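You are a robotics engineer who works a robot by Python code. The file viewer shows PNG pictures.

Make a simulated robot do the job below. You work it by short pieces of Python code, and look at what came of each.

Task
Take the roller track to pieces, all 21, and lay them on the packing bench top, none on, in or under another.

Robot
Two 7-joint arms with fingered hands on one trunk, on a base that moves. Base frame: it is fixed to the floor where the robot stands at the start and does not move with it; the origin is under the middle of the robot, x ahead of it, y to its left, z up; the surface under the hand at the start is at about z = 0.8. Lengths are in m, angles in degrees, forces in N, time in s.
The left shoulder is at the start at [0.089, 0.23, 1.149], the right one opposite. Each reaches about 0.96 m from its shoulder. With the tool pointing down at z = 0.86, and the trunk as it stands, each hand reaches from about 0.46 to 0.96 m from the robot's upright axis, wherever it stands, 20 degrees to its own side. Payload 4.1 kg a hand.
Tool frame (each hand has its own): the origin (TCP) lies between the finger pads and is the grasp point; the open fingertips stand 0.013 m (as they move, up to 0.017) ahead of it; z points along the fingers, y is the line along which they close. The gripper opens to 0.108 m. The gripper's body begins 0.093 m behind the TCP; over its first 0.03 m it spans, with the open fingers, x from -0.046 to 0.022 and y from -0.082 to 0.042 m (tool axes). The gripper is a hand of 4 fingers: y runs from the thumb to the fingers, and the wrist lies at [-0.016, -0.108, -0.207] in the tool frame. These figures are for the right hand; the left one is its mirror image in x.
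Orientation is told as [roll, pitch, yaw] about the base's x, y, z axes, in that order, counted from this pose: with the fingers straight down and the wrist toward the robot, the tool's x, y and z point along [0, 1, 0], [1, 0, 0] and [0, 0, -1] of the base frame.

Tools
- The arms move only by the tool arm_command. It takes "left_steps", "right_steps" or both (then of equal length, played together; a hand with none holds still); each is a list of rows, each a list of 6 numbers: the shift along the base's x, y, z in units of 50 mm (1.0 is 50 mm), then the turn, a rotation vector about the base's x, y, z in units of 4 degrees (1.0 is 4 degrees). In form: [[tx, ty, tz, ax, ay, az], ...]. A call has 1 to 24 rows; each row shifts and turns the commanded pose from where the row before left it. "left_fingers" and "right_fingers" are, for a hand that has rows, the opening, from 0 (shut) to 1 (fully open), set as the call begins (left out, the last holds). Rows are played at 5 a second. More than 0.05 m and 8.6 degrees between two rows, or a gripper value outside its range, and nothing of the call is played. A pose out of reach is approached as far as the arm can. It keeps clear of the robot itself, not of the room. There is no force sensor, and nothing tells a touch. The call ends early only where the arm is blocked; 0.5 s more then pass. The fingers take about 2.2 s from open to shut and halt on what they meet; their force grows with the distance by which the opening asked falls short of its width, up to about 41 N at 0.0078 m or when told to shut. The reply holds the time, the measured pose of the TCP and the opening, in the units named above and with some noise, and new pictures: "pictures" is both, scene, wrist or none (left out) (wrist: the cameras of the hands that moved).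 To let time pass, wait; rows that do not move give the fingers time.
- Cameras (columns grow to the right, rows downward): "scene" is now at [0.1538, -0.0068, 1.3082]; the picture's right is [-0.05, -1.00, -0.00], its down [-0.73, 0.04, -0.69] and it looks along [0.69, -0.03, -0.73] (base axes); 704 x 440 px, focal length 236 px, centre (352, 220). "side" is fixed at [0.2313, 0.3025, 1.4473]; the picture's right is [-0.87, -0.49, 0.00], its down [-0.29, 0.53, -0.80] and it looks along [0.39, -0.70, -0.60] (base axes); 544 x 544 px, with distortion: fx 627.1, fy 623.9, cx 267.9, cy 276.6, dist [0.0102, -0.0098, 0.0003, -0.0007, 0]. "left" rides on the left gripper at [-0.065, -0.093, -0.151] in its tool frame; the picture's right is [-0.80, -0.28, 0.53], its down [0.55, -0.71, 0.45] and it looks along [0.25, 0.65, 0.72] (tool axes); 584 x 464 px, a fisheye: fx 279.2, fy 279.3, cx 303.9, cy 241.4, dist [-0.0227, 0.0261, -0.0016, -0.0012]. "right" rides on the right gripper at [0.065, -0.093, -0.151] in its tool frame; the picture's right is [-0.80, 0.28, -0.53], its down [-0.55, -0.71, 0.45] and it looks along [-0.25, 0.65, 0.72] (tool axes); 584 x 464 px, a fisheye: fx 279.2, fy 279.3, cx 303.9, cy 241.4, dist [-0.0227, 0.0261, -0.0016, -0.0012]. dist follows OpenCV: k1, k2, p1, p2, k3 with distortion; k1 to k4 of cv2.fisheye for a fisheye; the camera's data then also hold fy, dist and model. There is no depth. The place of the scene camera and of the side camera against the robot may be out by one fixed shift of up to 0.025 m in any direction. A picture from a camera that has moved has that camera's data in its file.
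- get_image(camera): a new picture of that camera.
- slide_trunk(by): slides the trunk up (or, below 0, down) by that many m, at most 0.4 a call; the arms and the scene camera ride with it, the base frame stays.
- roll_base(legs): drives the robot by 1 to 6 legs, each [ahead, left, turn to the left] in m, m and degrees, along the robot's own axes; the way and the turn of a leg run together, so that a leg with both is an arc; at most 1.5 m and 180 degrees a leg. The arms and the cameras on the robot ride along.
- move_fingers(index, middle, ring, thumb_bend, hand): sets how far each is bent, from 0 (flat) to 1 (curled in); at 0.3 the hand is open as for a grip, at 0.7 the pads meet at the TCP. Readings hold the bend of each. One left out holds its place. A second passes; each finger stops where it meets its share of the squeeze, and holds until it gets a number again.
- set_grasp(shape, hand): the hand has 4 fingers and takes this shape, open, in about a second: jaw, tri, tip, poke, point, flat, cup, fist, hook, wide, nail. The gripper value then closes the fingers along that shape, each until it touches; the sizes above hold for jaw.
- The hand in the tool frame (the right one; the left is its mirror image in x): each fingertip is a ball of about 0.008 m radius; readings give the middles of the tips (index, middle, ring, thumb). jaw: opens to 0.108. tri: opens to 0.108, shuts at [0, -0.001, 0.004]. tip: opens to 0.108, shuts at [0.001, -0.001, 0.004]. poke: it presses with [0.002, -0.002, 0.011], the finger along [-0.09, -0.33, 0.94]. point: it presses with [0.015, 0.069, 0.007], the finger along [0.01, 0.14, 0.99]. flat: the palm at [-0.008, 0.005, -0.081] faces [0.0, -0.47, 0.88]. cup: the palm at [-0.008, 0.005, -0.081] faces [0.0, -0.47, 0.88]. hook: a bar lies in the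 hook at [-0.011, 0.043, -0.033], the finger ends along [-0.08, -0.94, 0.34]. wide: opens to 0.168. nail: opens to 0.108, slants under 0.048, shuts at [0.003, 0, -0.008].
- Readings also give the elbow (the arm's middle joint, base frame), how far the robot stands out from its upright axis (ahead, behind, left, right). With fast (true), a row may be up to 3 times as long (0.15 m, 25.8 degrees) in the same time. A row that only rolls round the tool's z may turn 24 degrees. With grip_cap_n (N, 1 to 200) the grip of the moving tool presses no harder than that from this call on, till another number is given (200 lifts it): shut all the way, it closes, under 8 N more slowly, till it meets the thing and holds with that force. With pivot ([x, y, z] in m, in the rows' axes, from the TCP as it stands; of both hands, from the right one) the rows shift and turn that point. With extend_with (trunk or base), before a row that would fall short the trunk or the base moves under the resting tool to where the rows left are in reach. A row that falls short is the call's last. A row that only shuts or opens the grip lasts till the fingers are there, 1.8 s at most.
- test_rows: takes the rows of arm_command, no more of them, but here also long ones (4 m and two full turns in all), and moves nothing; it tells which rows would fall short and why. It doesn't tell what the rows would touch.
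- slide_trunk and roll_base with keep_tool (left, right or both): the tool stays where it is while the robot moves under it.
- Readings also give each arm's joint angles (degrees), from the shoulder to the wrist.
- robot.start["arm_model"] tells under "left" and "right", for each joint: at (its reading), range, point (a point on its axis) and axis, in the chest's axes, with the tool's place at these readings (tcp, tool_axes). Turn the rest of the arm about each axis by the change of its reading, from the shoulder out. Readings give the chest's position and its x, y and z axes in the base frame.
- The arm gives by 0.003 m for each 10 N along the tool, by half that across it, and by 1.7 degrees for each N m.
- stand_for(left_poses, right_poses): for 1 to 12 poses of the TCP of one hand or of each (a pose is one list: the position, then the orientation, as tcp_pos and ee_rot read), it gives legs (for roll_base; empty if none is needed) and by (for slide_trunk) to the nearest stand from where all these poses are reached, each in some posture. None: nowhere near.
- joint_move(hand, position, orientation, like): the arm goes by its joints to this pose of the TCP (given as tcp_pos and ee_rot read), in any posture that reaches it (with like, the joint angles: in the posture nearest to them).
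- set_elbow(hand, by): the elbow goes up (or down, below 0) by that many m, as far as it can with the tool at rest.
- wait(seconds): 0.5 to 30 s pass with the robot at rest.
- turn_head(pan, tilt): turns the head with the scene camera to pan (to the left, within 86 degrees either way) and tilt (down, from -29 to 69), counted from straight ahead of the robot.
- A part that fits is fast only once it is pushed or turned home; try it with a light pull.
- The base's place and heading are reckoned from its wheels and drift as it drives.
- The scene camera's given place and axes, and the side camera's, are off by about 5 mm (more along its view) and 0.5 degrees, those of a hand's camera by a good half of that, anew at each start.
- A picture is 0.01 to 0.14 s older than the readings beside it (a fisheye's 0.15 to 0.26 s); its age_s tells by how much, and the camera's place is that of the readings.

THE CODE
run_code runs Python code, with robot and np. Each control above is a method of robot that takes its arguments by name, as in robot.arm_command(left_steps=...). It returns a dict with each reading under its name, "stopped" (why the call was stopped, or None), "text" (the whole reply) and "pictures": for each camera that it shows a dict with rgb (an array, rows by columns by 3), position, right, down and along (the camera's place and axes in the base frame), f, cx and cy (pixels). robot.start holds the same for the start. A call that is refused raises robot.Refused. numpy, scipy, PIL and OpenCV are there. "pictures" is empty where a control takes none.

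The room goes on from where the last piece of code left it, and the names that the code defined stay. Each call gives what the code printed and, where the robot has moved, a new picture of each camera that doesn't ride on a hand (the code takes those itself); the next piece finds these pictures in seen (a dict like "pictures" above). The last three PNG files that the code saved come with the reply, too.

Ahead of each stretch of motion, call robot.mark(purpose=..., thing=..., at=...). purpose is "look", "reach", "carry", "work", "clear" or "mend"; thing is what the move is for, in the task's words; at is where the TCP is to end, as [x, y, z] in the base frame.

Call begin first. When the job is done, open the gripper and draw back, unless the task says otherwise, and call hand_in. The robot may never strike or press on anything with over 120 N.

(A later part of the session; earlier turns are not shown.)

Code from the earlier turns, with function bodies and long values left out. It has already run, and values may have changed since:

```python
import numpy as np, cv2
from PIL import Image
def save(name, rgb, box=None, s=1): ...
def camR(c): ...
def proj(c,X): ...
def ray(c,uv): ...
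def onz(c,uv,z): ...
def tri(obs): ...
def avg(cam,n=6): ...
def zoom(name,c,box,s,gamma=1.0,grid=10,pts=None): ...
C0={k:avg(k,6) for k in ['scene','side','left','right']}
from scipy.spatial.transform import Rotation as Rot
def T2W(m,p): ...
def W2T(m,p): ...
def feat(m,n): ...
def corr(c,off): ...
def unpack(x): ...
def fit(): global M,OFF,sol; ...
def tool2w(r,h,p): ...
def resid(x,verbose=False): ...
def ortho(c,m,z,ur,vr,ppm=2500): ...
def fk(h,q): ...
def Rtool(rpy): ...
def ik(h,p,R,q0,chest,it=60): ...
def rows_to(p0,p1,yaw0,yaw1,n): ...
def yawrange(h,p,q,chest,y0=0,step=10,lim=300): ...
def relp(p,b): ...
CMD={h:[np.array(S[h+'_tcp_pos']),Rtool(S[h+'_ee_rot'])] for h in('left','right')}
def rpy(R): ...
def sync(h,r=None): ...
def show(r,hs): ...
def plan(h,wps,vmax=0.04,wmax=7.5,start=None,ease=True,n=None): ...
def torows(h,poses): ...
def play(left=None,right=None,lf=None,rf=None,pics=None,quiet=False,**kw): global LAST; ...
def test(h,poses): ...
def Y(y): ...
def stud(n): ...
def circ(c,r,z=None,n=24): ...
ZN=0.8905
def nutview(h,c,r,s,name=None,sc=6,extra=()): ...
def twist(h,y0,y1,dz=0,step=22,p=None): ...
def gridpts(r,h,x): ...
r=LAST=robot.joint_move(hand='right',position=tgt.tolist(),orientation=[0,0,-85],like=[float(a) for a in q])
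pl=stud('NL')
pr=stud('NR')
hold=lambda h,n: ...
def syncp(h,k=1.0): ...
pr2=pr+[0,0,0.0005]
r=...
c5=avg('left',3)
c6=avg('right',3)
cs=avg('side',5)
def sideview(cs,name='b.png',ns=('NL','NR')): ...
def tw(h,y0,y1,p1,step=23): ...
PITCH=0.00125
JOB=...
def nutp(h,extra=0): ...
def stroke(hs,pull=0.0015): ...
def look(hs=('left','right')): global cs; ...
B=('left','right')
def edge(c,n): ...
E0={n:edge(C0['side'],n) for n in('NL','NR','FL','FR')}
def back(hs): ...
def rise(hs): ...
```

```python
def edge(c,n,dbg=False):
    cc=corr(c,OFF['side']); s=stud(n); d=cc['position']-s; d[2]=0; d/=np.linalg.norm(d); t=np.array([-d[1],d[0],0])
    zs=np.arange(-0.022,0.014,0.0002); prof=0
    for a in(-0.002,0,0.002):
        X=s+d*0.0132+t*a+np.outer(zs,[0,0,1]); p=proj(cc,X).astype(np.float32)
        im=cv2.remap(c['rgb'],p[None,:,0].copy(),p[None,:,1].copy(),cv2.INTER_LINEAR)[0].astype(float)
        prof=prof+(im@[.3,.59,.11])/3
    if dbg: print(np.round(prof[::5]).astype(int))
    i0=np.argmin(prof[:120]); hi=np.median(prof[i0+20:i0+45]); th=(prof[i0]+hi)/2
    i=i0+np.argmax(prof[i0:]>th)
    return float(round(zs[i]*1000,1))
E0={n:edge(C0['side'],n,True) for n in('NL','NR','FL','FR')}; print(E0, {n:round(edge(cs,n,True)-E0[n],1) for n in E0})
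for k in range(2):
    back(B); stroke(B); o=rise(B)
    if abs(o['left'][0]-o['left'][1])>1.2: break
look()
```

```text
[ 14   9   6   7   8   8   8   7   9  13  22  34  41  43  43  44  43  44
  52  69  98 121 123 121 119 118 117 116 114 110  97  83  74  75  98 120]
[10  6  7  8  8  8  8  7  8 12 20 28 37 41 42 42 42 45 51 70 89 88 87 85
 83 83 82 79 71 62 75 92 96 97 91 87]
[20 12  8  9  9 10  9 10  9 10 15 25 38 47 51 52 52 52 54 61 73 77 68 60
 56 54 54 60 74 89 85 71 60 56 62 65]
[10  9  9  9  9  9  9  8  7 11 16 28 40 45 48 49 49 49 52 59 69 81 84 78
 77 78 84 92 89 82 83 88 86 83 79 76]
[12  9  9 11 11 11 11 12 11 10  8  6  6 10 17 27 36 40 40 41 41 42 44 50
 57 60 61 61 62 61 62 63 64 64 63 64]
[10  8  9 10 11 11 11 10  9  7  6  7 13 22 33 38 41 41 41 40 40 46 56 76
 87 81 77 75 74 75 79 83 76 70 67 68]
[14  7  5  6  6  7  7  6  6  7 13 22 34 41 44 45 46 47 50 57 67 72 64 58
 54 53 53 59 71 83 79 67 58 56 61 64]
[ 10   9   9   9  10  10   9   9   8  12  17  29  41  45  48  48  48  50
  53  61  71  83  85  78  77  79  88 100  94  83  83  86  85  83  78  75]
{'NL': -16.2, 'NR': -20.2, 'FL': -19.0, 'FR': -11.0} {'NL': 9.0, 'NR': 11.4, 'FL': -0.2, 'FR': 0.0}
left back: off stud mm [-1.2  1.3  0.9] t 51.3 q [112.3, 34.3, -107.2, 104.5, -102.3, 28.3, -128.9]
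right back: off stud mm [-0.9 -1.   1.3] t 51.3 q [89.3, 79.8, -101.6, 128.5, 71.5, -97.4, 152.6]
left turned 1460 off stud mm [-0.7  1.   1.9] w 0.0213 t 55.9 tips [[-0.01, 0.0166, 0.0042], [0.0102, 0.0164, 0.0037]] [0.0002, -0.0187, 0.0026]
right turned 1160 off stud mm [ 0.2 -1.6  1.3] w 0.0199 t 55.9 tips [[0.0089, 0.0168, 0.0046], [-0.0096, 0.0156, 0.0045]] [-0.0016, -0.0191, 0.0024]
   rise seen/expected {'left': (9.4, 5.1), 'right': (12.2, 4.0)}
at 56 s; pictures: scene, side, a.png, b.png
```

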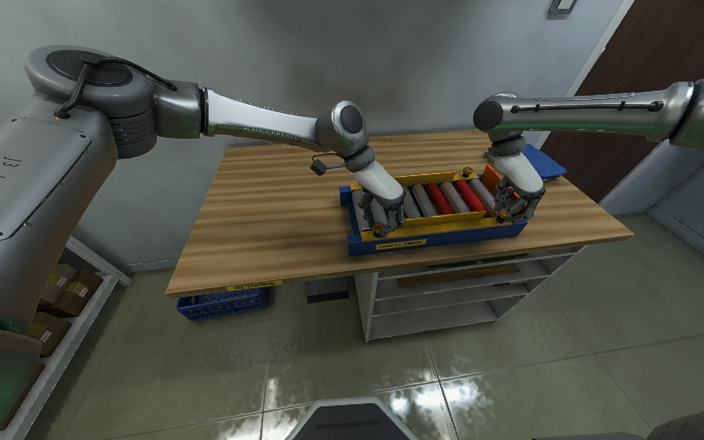

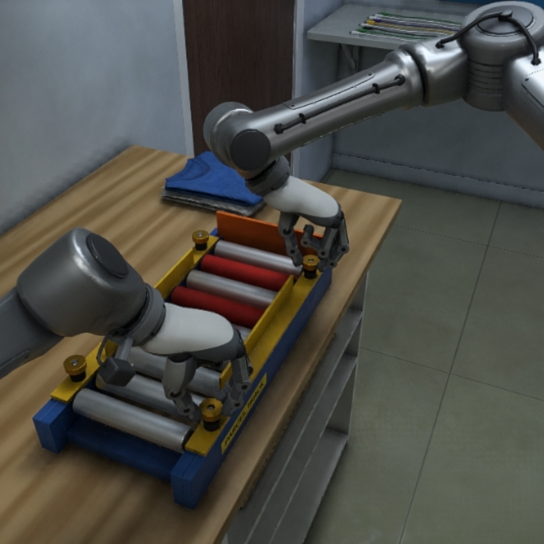

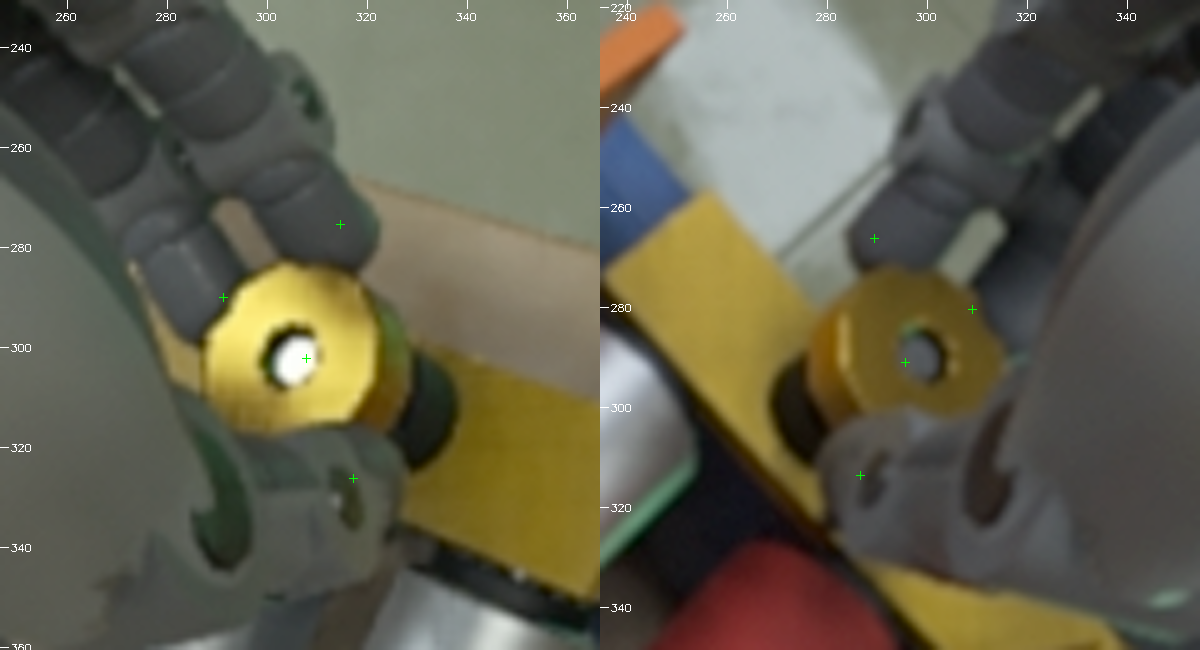

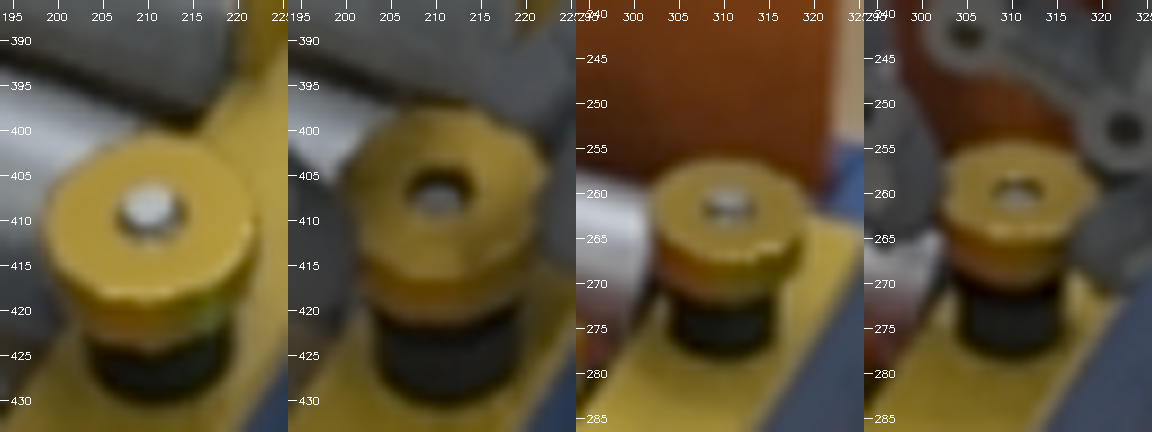

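```python
def edge(c,n,dbg=False):
    cc=corr(c,OFF['side']); s=stud(n); d=cc['position']-s; d[2]=0; d/=np.linalg.norm(d); t=np.array([-d[1],d[0],0])
    zs=np.arange(-0.018,0.014,0.0001); prof=0
    for a in(-0.002,0,0.002):
        X=s+d*0.0132+t*a+np.outer(zs,[0,0,1]); p=proj(cc,X).astype(np.float32)
        im=cv2.remap(c['rgb'].astype(np.float32),p[None,:,0].copy(),p[None,:,1].copy(),cv2.INTER_LINEAR)[0]
        prof=prof+(im@[.3,.59,.11])/3
    if dbg: print(np.round(prof[::10]).astype(int))
    return float(round(zs[np.argmax(prof>25)]*1000,1))
E0={n:edge(C0['side'],n) for n in('NL','NR','FL','FR')}; print(E0, {n:round(edge(cs,n)-E0[n],1) for n in E0})
for k in range(2):
    back(B); stroke(B); o=rise(B)
    if abs(o['left'][0]-o['left'][1])>1.0: break
look()
```

```text
{'NL': -11.7, 'NR': -11.3, 'FL': -10.9, 'FR': -11.2} {'NL': 5.3, 'NR': 3.8, 'FL': 0.3, 'FR': 0.2}
left back: off stud mm [1.2 1.6 0.1] t 60.7 q [111.9, 34.6, -106.7, 104.4, -101.8, 28.6, -129.6]
right back: off stud mm [1.7 0.9 1.7] t 60.7 q [89.8, 79.7, -101.8, 128.6, 71.8, -97.5, 152.4]
left turned 1750 off stud mm [0.  0.3 1.7] w 0.0208 t 65.3 tips [[-0.0103, 0.0174, 0.0041], [0.0102, 0.0167, 0.0025]] [0.0011, -0.0183, 0.0033]
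right turned 1450 off stud mm [0.3 0.  1.5] w 0.0216 t 65.3 tips [[0.0099, 0.0178, 0.0039], [-0.0102, 0.017, 0.0041]] [0.0005, -0.0167, 0.0022]
   rise seen/expected {'left': (5.8, 6.1), 'right': (4.7, 5.0)}
left back: off stud mm [0.  1.  0.7] t 70.1 q [112.0, 34.8, -106.6, 104.5, -101.7, 28.5, -130.2]
right back: off stud mm [ 1.2  2.1 -0.3] t 70.1 q [89.6, 79.8, -101.3, 128.7, 71.9, -97.8, 152.6]
left turned 2040 off stud mm [0.5 1.5 2.1] w 0.02 t 74.2 tips [[-0.0089, 0.0185, 0.0038], [0.0084, 0.0169, 0.0032]] [0.0016, -0.0179, 0.0031]
right turned 1740 off stud mm [3.6 1.5 3.2] w 0.0225 t 74.2 tips [[0.0105, 0.0181, 0.0038], [-0.0105, 0.0191, 0.0035]] [-0.0003, -0.0167, 0.0019]
   rise seen/expected {'left': (5.6, 7.1), 'right': (4.1, 6.0)}
at 74 s; pictures: scene, side, a.png, b.png
```

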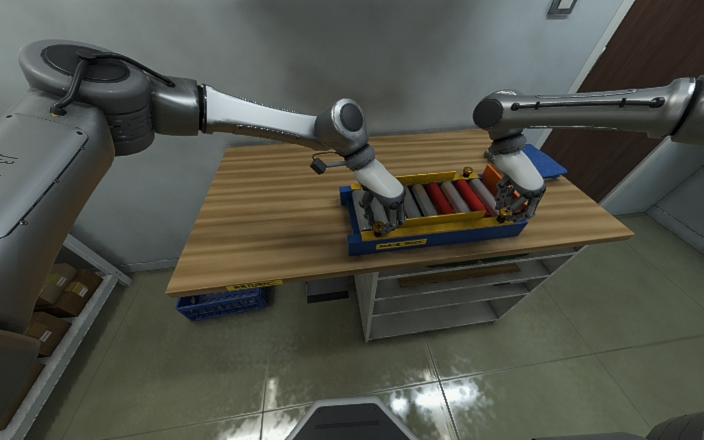

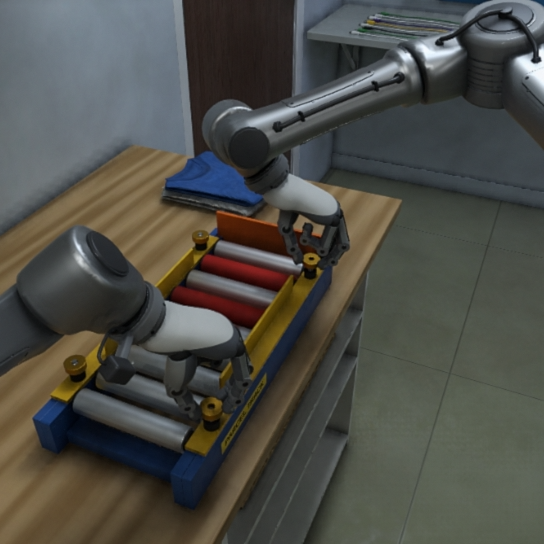

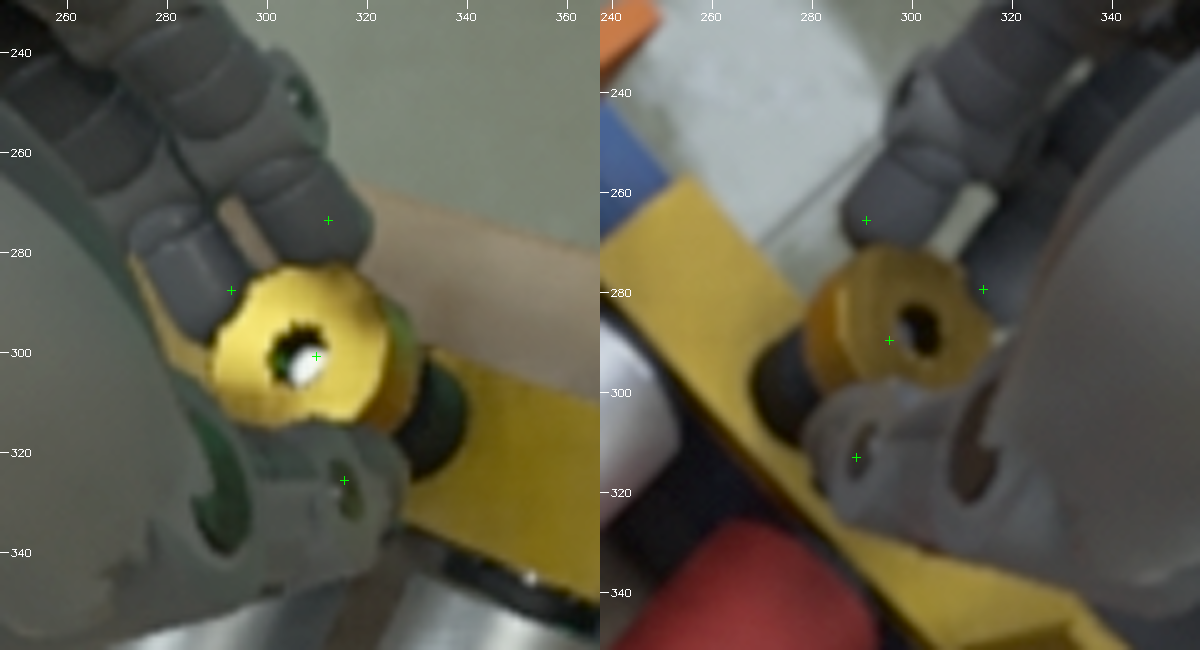

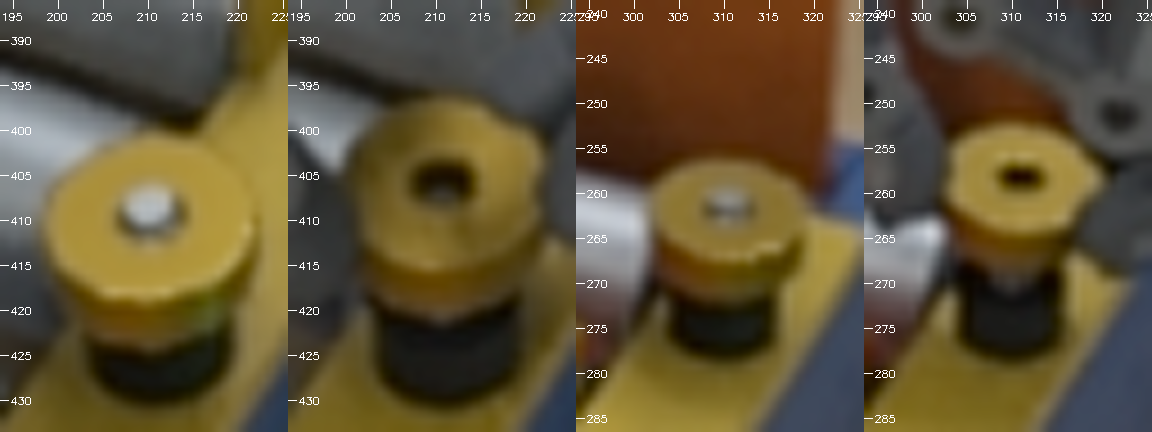

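```python
cs_prev=cs
def up(h,dz,n=2,dxy=(0,0)):
    p,R=CMD[h]; return [(p+np.array([dxy[0],dxy[1],dz])*(i+1)/n,R) for i in range(n)]
r=play(left=up('left',0.003),right=up('right',0.003,dxy=(-0.0015,-0.0005)))
def sideview(cs,name='b.png',ns=('NL','NR'),ref=None):
    ims=[]
    for n in ns:
        u,v=proj(corr(cs,OFF['side']),stud(n))[0].round().astype(int)
        for c in (ref or C0['side'],cs): ims.append(zoom(None,c,(u-16,v-26,u+16,v+26),9,0.7,grid=5))
    Image.fromarray(np.hstack(ims)).save(name)
look(); sideview(cs,ref=cs_prev)
```

```text
left t 75.1 pos [0.5132, -0.0971, 0.9036] rot [-0.2, -0.2, -124.8] w 0.0204 err mm [-0.2  0.4  0.7] stopped None
   tips [[-0.0089, 0.0185, 0.0038], [0.0084, 0.0169, 0.0032], [0.0273, -0.0043, -0.0712], [0.001, -0.0196, 0.0033]] q [97.1, 32.2, -100.7, 83.8, -34.6, 52.7, 99.3]
right t 75.1 pos [0.542, -0.4167, 0.9013] rot [0.0, 0.3, -155.0] w 0.0222 err mm [ 1.6  0.9 -0.5] stopped None
   tips [[0.0094, 0.0172, 0.0048], [-0.0105, 0.0176, 0.0033], [-0.0275, -0.005, -0.0709], [0.0001, -0.0178, 0.0024]] q [87.1, 71.7, -91.1, 102.6, 112.4, -108.6, -158.4]
at 75 s; pictures: scene, side, a.png, b.png
```

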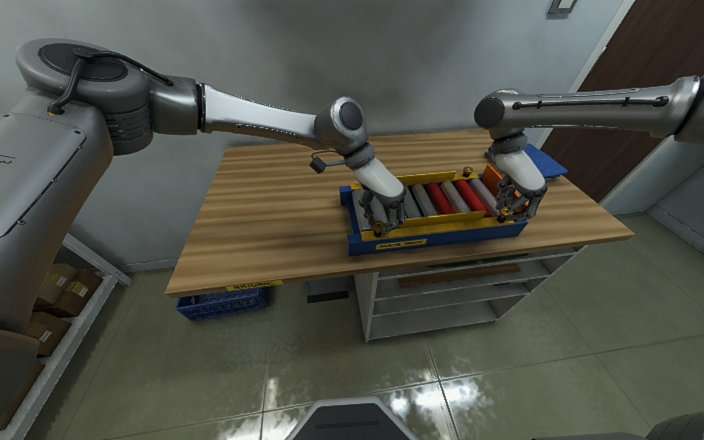

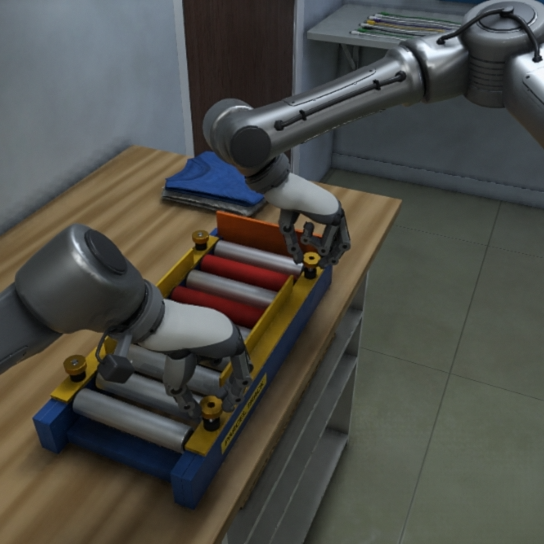

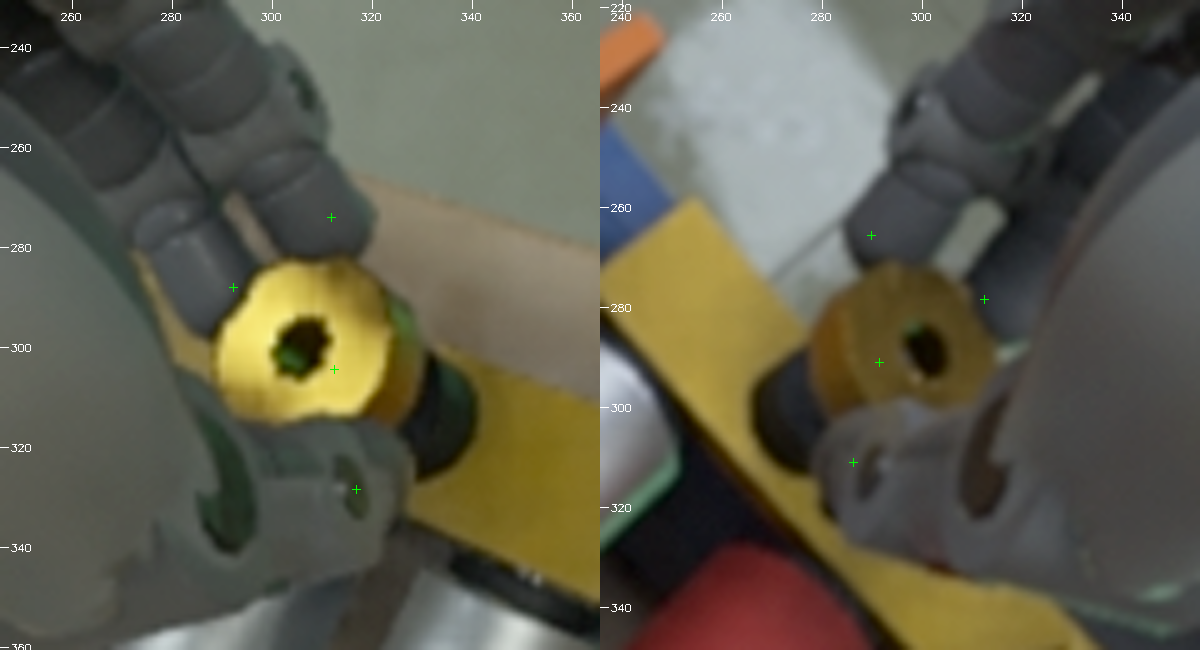

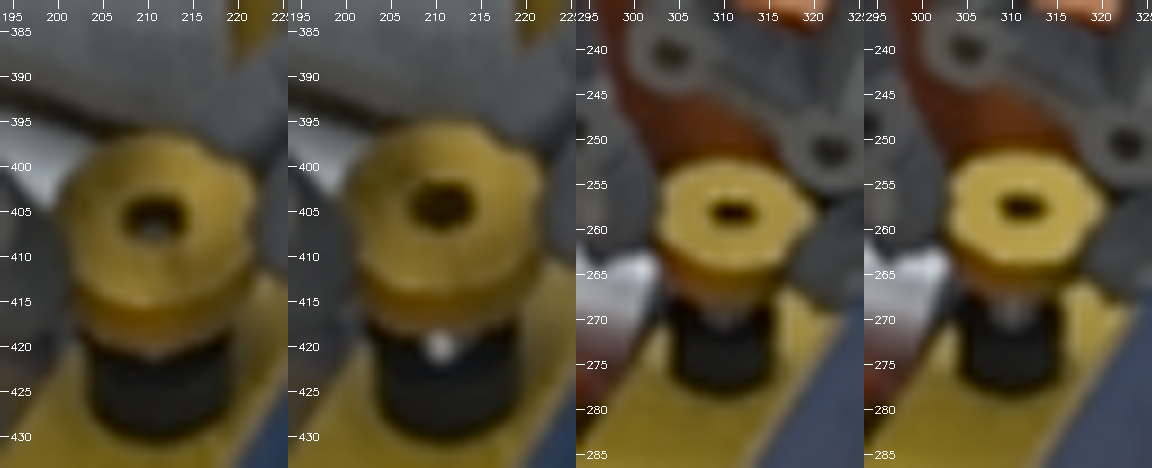

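```python
def TW(u,v,z): return T2W(M,[u,v,z])
spotL=TW(-0.085,0.37,0.0125); spotR=TW(-0.085,-0.37,0.0125)
robot.mark(purpose='carry',thing='near thumb nuts',at=spotL.tolist())
def lift(h,dz,v=0.008): 
    p,R=CMD[h]; return plan(h,[(p+[0,0,dz],R)],vmax=v)
r=play(left=lift('left',0.034),right=lift('right',0.036))
look()
```

```text
left t 77.6 pos [0.5122, -0.0959, 0.9386] rot [-0.1, -0.1, -125.1] w 0.0195 err mm [-1.2  1.6  1.7] stopped None
   tips [[-0.0098, 0.0174, 0.003], [0.0084, 0.0169, 0.0032], [0.0273, -0.0043, -0.0712], [0.0009, -0.0176, 0.0036]] q [99.7, 33.5, -99.5, 84.2, -33.3, 55.1, 100.5]
right t 77.6 pos [0.5403, -0.4176, 0.9386] rot [0.0, 0.2, -155.1] w 0.0221 err mm [-0.1  0.   0.8] stopped None
   tips [[0.01, 0.0182, 0.0044], [-0.0093, 0.0188, 0.0043], [-0.0275, -0.005, -0.0709], [-0.0006, -0.0172, 0.0029]] q [92.4, 72.8, -93.1, 102.4, 115.8, -110.7, -158.9]
at 78 s; pictures: scene, side, a.png, b.png
```

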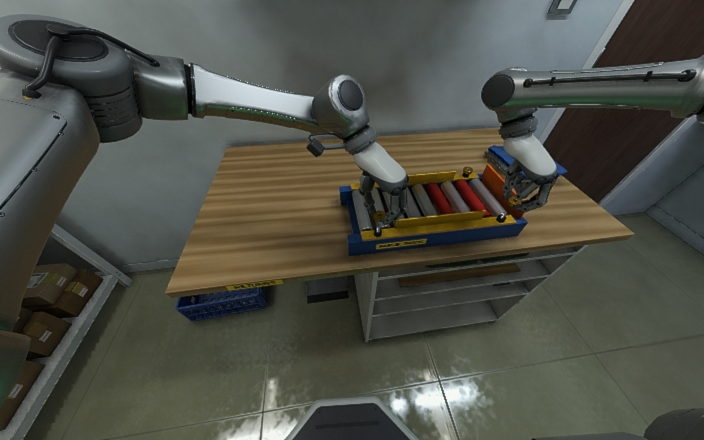

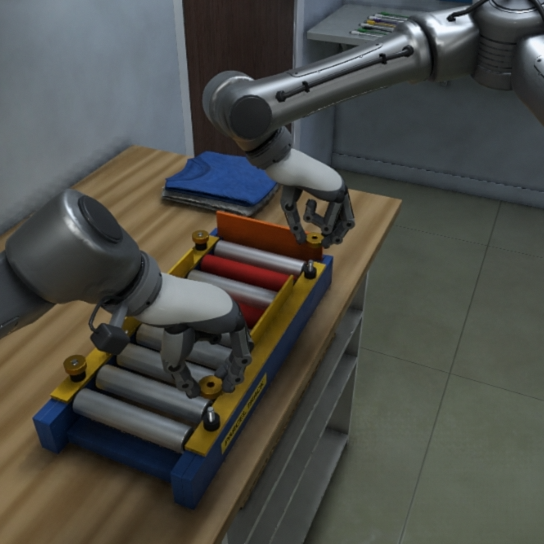

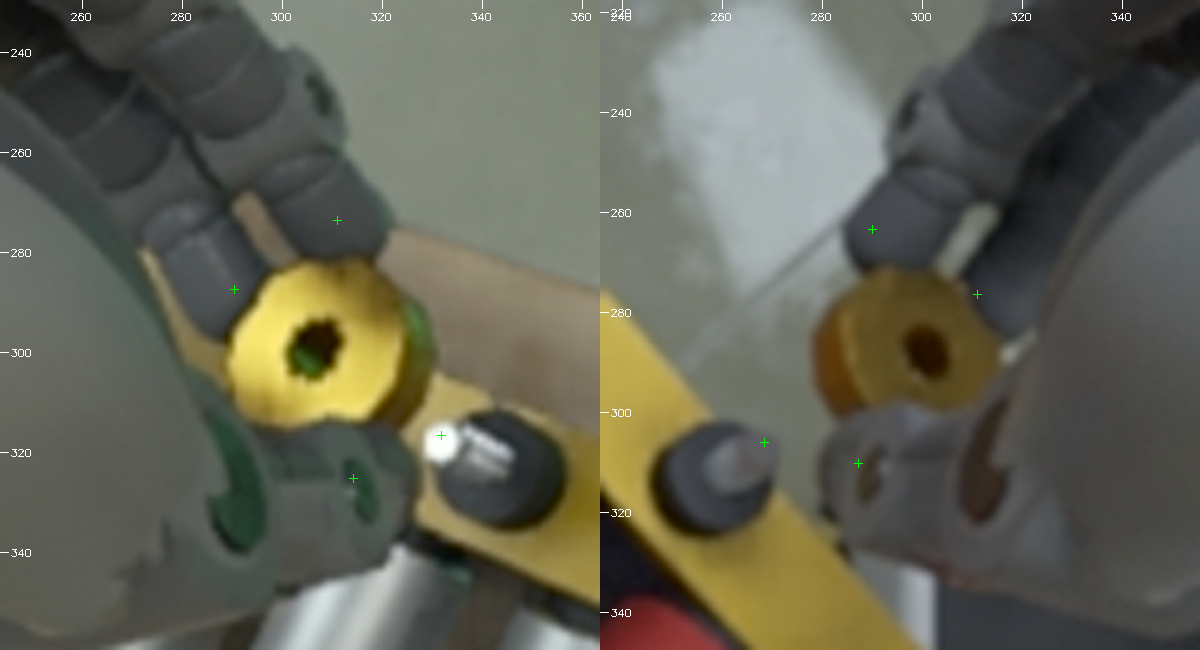

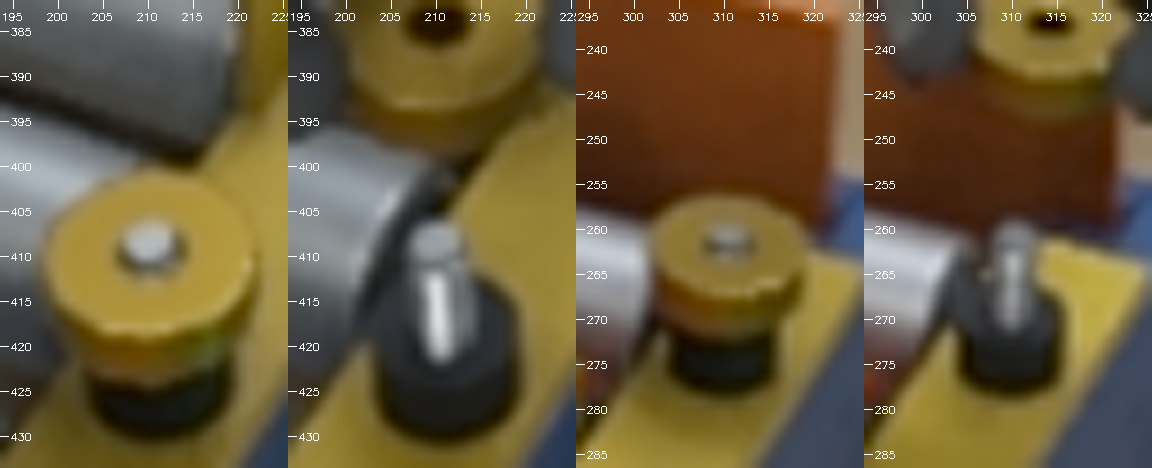

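```python
def path(h,wps,wmax=8.0,start=None,n=None):
    """wps: (pos,R,speed per row); corners are rounded by the sampling, ends eased"""
    p0,Ra=start or CMD[h]; pts=[(np.array(p0),Ra,0)]+[(np.array(p,float),R,v) for p,R,v in wps]
    seg=[max(np.linalg.norm(b[0]-a[0])/b[2],np.degrees(Rot.from_matrix(b[1]@a[1].T).magnitude())/wmax,1e-6) for a,b in zip(pts,pts[1:])]
    cum=np.r_[0,np.cumsum(seg)]; T=cum[-1]
    n=max(n or 0,int(np.ceil(T+(1.0 if T>1 else 0))))
    w=np.ones(n)
    if n>2: w[0]=w[-1]=0.5
    out=[]
    for t in np.cumsum(w)/w.sum()*T:
        i=max(min(np.searchsorted(cum,t-1e-9)-1,len(seg)-1),0); f=(t-cum[i])/seg[i]; a,b=pts[i],pts[i+1]
        out.append((a[0]+f*(b[0]-a[0]),Rot.from_rotvec(f*Rot.from_matrix(b[1]@a[1].T).as_rotvec()).as_matrix()@a[1]))
    return out
def both(wl,wr,**k):
    n=max(len(path('left',wl,**k)),len(path('right',wr,**k)))
    return path('left',wl,n=n,**k),path('right',wr,n=n,**k)
syncp('left',0.7); syncp('right',0.7)
def toSpot(sg,u,v,y,zp=0.0125):
    return [(TW(u,sg*0.29,0.13),Y(y),0.04),(TW(u,sg*(0.29+0.8*(v-0.29)),0.09),Y(y),0.04),(TW(u,sg*v,0.04),Y(y),0.03),(TW(u,sg*v,zp),Y(y),0.01)]
L,Rr=both(toSpot(1,-0.085,0.37,225),toSpot(-1,-0.085,0.37,195))
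print(len(L),test('left',L),test('right',Rr))
r=play(left=L,right=Rr)
def hv(hs=('left','right'),name='a.png',sc=4,w=75,pts={}):
    ims=[]
    for h in hs:
        c=avg(h,2); cc=corr(c,OFF[h]); u,v=proj(cc,LAST[h+'_tcp_pos'])[0].round().astype(int)
        ims.append(zoom(None,cc,(u-w,v-w,u+w,v+w),sc,0.7,grid=20,pts=pts.get(h)))
    Image.fromarray(np.hstack(ims)).save(name)
hv()
```

```text
11 every row is in reach right hand would fall short: row 4, 5, 6 (row 4: joint 6, 7 at its end (1 is at the shoulder); short by 0.006 m and 0.0 degrees; another posture of the arm reaches the last pose; with extend_with the robot looks for a place from which the rows are in reach)
left t 79.6 pos [0.5118, 0.0377, 0.9337] rot [-0.3, 0.1, -135.0] w 0.0183 err mm [  6.6 -74.4 114.4] stopped None
   tips [[-0.0098, 0.0174, 0.003], [0.0106, 0.0177, 0.0054], [0.0273, -0.0043, -0.0712], [0.0009, -0.0176, 0.0036]] q [95.6, 48.1, -99.5, 91.0, -36.1, 65.9, 86.3]
right t 79.6 pos [0.5616, -0.5444, 0.9362] rot [0.3, 0.1, -164.9] w 0.0221 err mm [ -9.4  80.5 116.9] stopped None
   tips [[0.01, 0.0182, 0.0044], [-0.0093, 0.0188, 0.0043], [-0.0275, -0.005, -0.0709], [-0.0006, -0.0172, 0.0029]] q [86.0, 75.3, -91.1, 82.8, 108.8, -114.7, -172.1]
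at 80 s; pictures: scene, side, a.png
```

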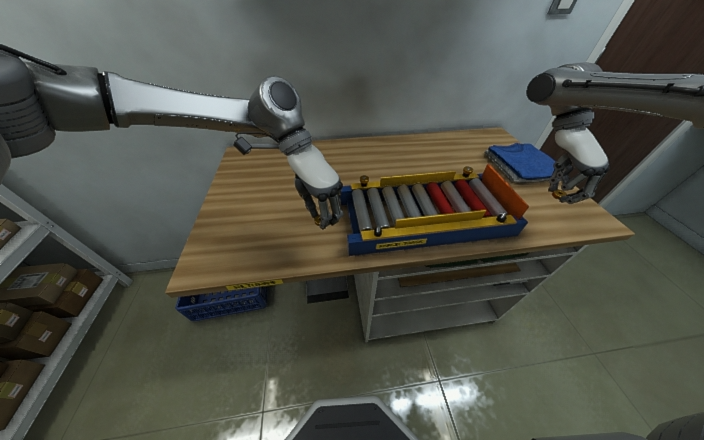

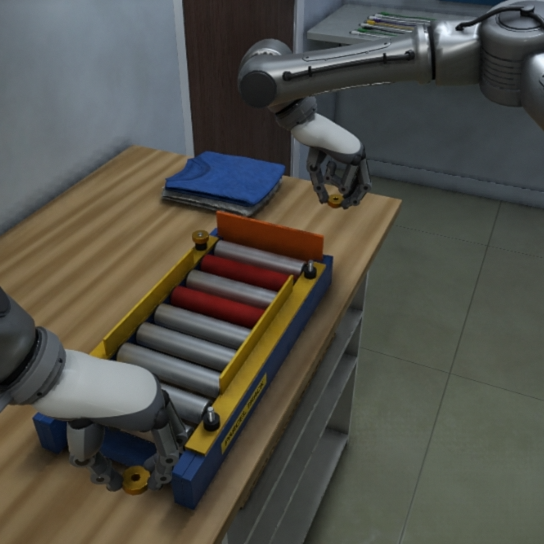

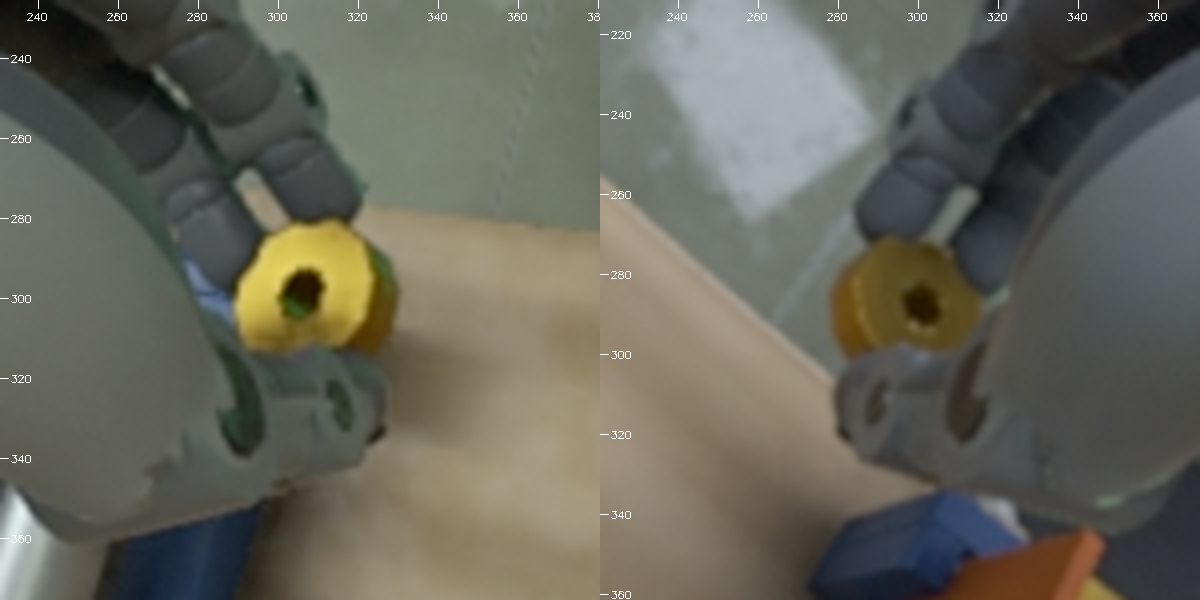

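```python
print(r['text'][:400])
sync('left'); sync('right'); CMD['left'][1]=Y(225); CMD['right'][1]=Y(195)
_play=play
def play(left=None,right=None,check=True,**kw):
    if check:
        for h,p in(('left',left),('right',right)):
            if p and len(p)>1:
                t=test(h,p)
                if not t.startswith('every row'): raise RuntimeError('not played: '+t)
    r=_play(left=left,right=right,**kw)
    for h,p in(('left',left),('right',right)):
        if p and np.linalg.norm(np.array(r[h+'_tcp_pos'])-CMD[h][0])>0.008:
            print(r['text'][:300]); sync(h); raise RuntimeError('ended short '+h)
    return r
for v in(0.37,0.35):
  for y in (205,195,180,160,120):
    w=[(TW(-0.085,-0.315,0.09),Y((195+y)/2),0.03),(TW(-0.085,-v,0.04),Y(y),0.03),(TW(-0.085,-v,0.0125),Y(y),0.01)]
    print(v,y,test('right',path('right',w))[:150])
```

```text
clock: 79.6
left_tcp_pos: [0.5118, 0.0377, 0.9337]
left_ee_rot: [-0.3, 0.1, -135.0]
left_gripper_width: 0.0183
left_shape: tri
left_bend: [0.62, 0.62, 1.0, 0.63]
left_fingertips: [[-0.0098, 0.0174, 0.003], [0.0106, 0.0177, 0.0054], [0.0273, -0.0043, -0.0712], [0.0009, -0.0176, 0.0036]]
left_joint angles: [95.6, 48.1, -99.5, 91.0, -36.1, 65.9, 86.3]
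left_elbow: [0.4344, 0.3877, 1.2166]
right_tcp_po
0.37 205 right hand would fall short: row 1, 2, 3, 4, 5 (row 1: joint 6, 7 at its end (1 is at the shoulder); short by 0.008 m and 1.0 degrees; another posture
0.37 195 right hand would fall short: row 2, 3, 4, 5 (row 2: joint 6, 7 at its end (1 is at the shoulder); short by 0.03 m and 0.0 degrees; another posture of 
0.37 180 right hand would fall short: row 4, 5 (row 4: joint 6, 7 at its end (1 is at the shoulder); short by 0.028 m and 3.0 degrees; another posture of the a
0.37 160 every row is in reach
0.37 120 every row is in reach
0.35 205 right hand would fall short: row 1, 2, 3, 4, 5 (row 1: joint 6, 7 at its end (1 is at the shoulder); short by 0.008 m and 1.0 degrees; another posture
0.35 195 right hand would fall short: row 2, 3, 4 (row 2: joint 6, 7 at its end (1 is at the shoulder); short by 0.028 m and 0.0 degrees; another posture of th
0.35 180 right hand would fall short: row 5 (row 5: joint 6, 7 at its end (1 is at the shoulder); short by 0.01 m and 1.0 degrees; another posture of the arm r
0.35 160 every row is in reach
0.35 120 every row is in reach
at 80 s; pictures: scene, side
```

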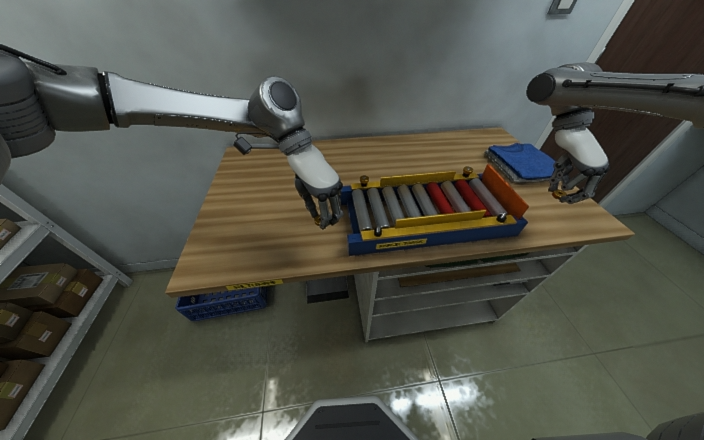

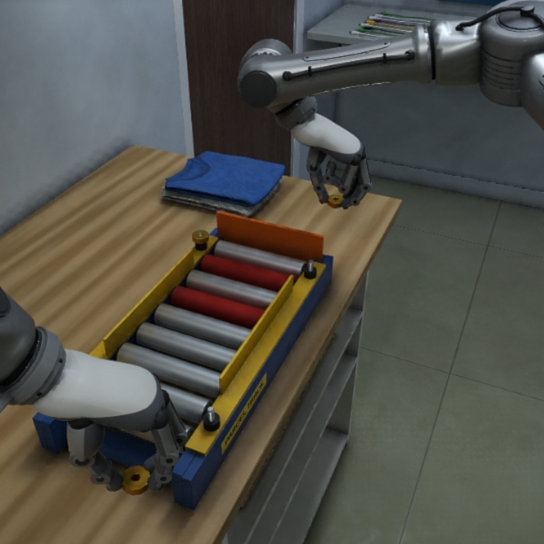

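```python
wl=[(TW(-0.085,0.345,0.09),Y(207),0.03),(TW(-0.085,0.37,0.04),Y(190),0.03),(TW(-0.085,0.37,0.0128),Y(190),0.01)]
wr=[(TW(-0.085,-0.335,0.09),Y(160),0.03),(TW(-0.085,-0.37,0.04),Y(130),0.03),(TW(-0.085,-0.37,0.0128),Y(130),0.01)]
L,Rr=both(wl,wr)
r=play(left=L,right=Rr)
hv()
cs=avg('side',3); csc=avg('scene',3)
```

```text
Traceback (most recent call last):
  File "code33", line 5, in <module>
    r=play(left=L,right=Rr)
  File "code32", line 10, in play
    if not t.startswith('every row'): raise RuntimeError('not played: '+t)
                                      ^^^^^^^^^^^^^^^^^^^^^^^^^^^^^^^^^^^^
RuntimeError: not played: right hand would fall short: row 10 (row 10: joint 6 at its end (1 is at the shoulder); short by 0.012 m and 1.0 degrees; the last pose is in reach with the trunk moved by -0.05 m; with extend_with the robot looks for a place from which the rows are in reach)
at 80 s; pictures: scene, side
```

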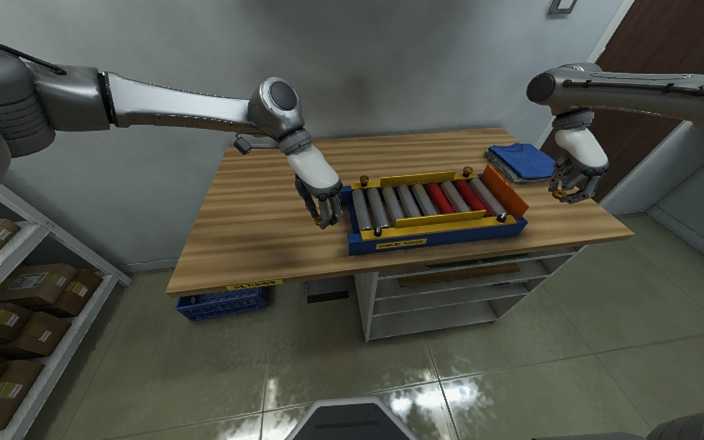

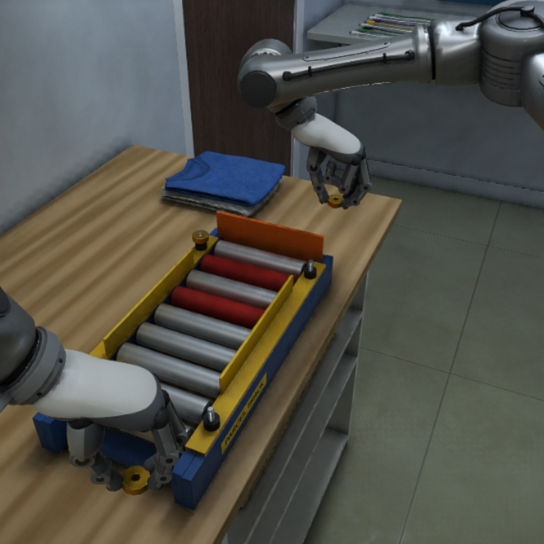

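```python
wl=[(TW(-0.085,0.345,0.09),Y(200),0.03),(TW(-0.085,0.37,0.04),Y(180),0.03),(TW(-0.085,0.37,0.0128),Y(180),0.01)]
wr=[(TW(-0.085,-0.335,0.09),Y(145),0.03),(TW(-0.085,-0.37,0.04),Y(100),0.03),(TW(-0.085,-0.37,0.0128),Y(100),0.01)]
L,Rr=both(wl,wr)
r=play(left=L,right=Rr)
hv()
```

```text
left t 83.4 pos [0.503, 0.1127, 0.8201] rot [-0.3, -0.2, 179.9] w 0.0191 err mm [-2.2  0.6  0.5] stopped None
   tips [[-0.0094, 0.0183, 0.0039], [0.0091, 0.0172, 0.0037], [0.0273, -0.0043, -0.0712], [0.0011, -0.019, 0.0025]] q [87.9, 41.4, -103.5, 82.6, -50.6, 85.3, 46.1]
right t 83.4 pos [0.5726, -0.6218, 0.8189] rot [0.3, 0.0, 100.1] w 0.022 err mm [ 1.6  3.1 -0.7] stopped None
   tips [[0.01, 0.0182, 0.0044], [-0.0093, 0.0188, 0.0043], [-0.0275, -0.005, -0.0709], [-0.0006, -0.0172, 0.0029]] q [68.4, 67.8, -84.7, 34.1, 139.6, -98.3, -123.0]
at 83 s; pictures: scene, side, a.png
```

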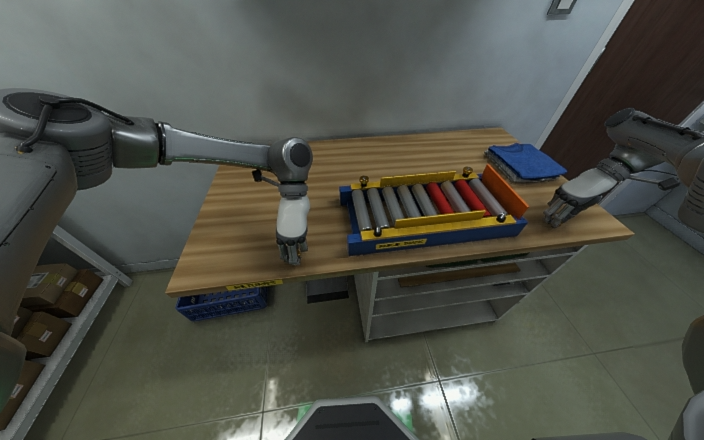

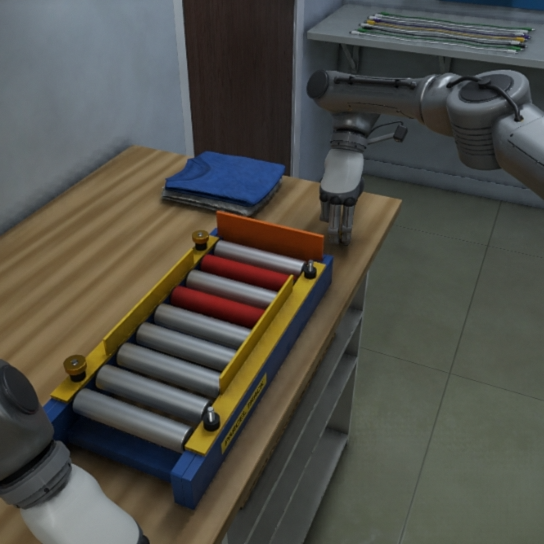

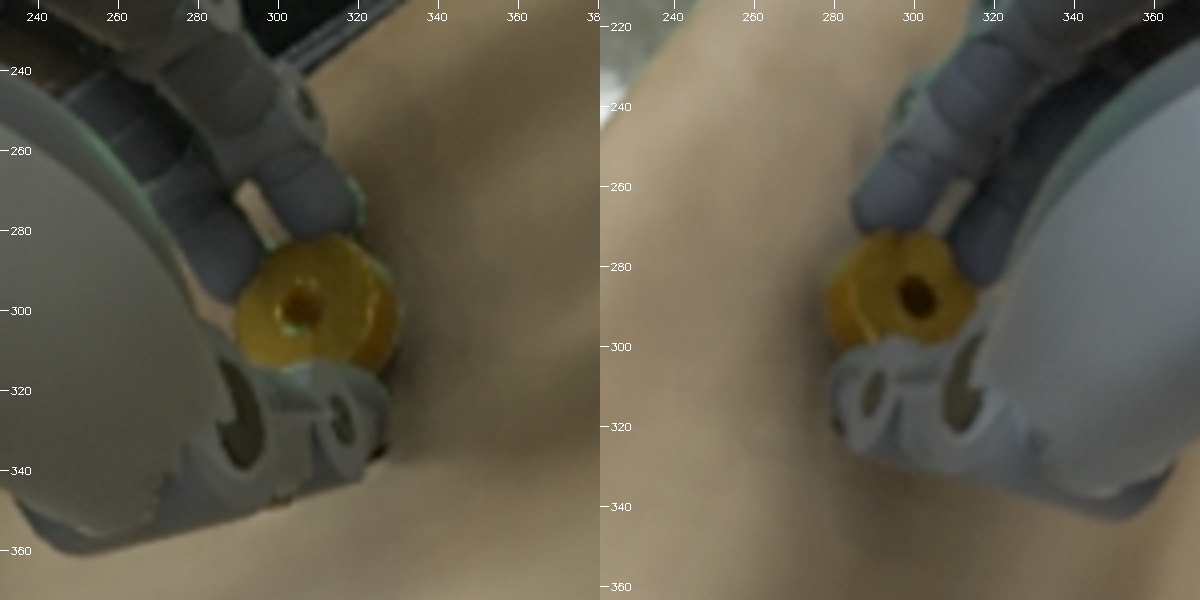

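```python
syncp('left',0.7); syncp('right',0.7)
robot.mark(purpose='clear',thing='near thumb nuts',at=(CMD['left'][0]+[0,0,0.03]).tolist())
r=play(left=hold('left',1)+lift('left',0.03,0.02),right=hold('right',1)+lift('right',0.03,0.02),lf=0.31,rf=0.31,quiet=True)
hv(name='b.png')
US,LS=M['Us'],M['Ls']
robot.mark(purpose='reach',thing='near spacers',at=TW(-US,LS,0.075).tolist())
wl=[(TW(-0.09,0.31,0.125),Y(183),0.04),(TW(-US,LS+0.02,0.13),Y(185),0.04),(TW(-US,LS,0.112),Y(185),0.02)]
wr=[(TW(-0.09,-0.32,0.13),Y(65),0.04),(TW(-US,-LS-0.02,0.135),Y(10),0.04),(TW(-US,-LS,0.115),Y(5),0.02)]
L,Rr=both(wl,wr)
r=play(left=L,right=Rr)
hv(pts={'left':[stud('NL')],'right':[stud('NR')]})
```

```text
left t 90.2 pos [0.5137, -0.0996, 0.9158] rot [-0.2, 0.1, -175.2] w 0.0341 err mm [ 0.3 -2.1 -3. ] stopped None
   tips [[-0.0089, 0.0238, 0.0041], [0.009, 0.0238, 0.0039], [0.0272, -0.0075, -0.0603], [0.0021, -0.0251, 0.0038]] q [98.8, 17.8, -98.2, 61.9, -37.3, 90.6, 58.5]
right t 90.2 pos [0.5424, -0.4175, 0.9225] rot [0.0, 0.3, 5.4] w 0.035 err mm [ 0.5 -0.4  0.7] stopped None
   tips [[0.0095, 0.0244, 0.0039], [-0.0101, 0.025, 0.0038], [-0.0265, -0.0085, -0.0597], [-0.0016, -0.0236, 0.0036]] q [86.6, 103.3, -104.1, 132.7, 54.9, -40.2, 61.0]
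at 90 s; pictures: scene, side, b.png, a.png
```

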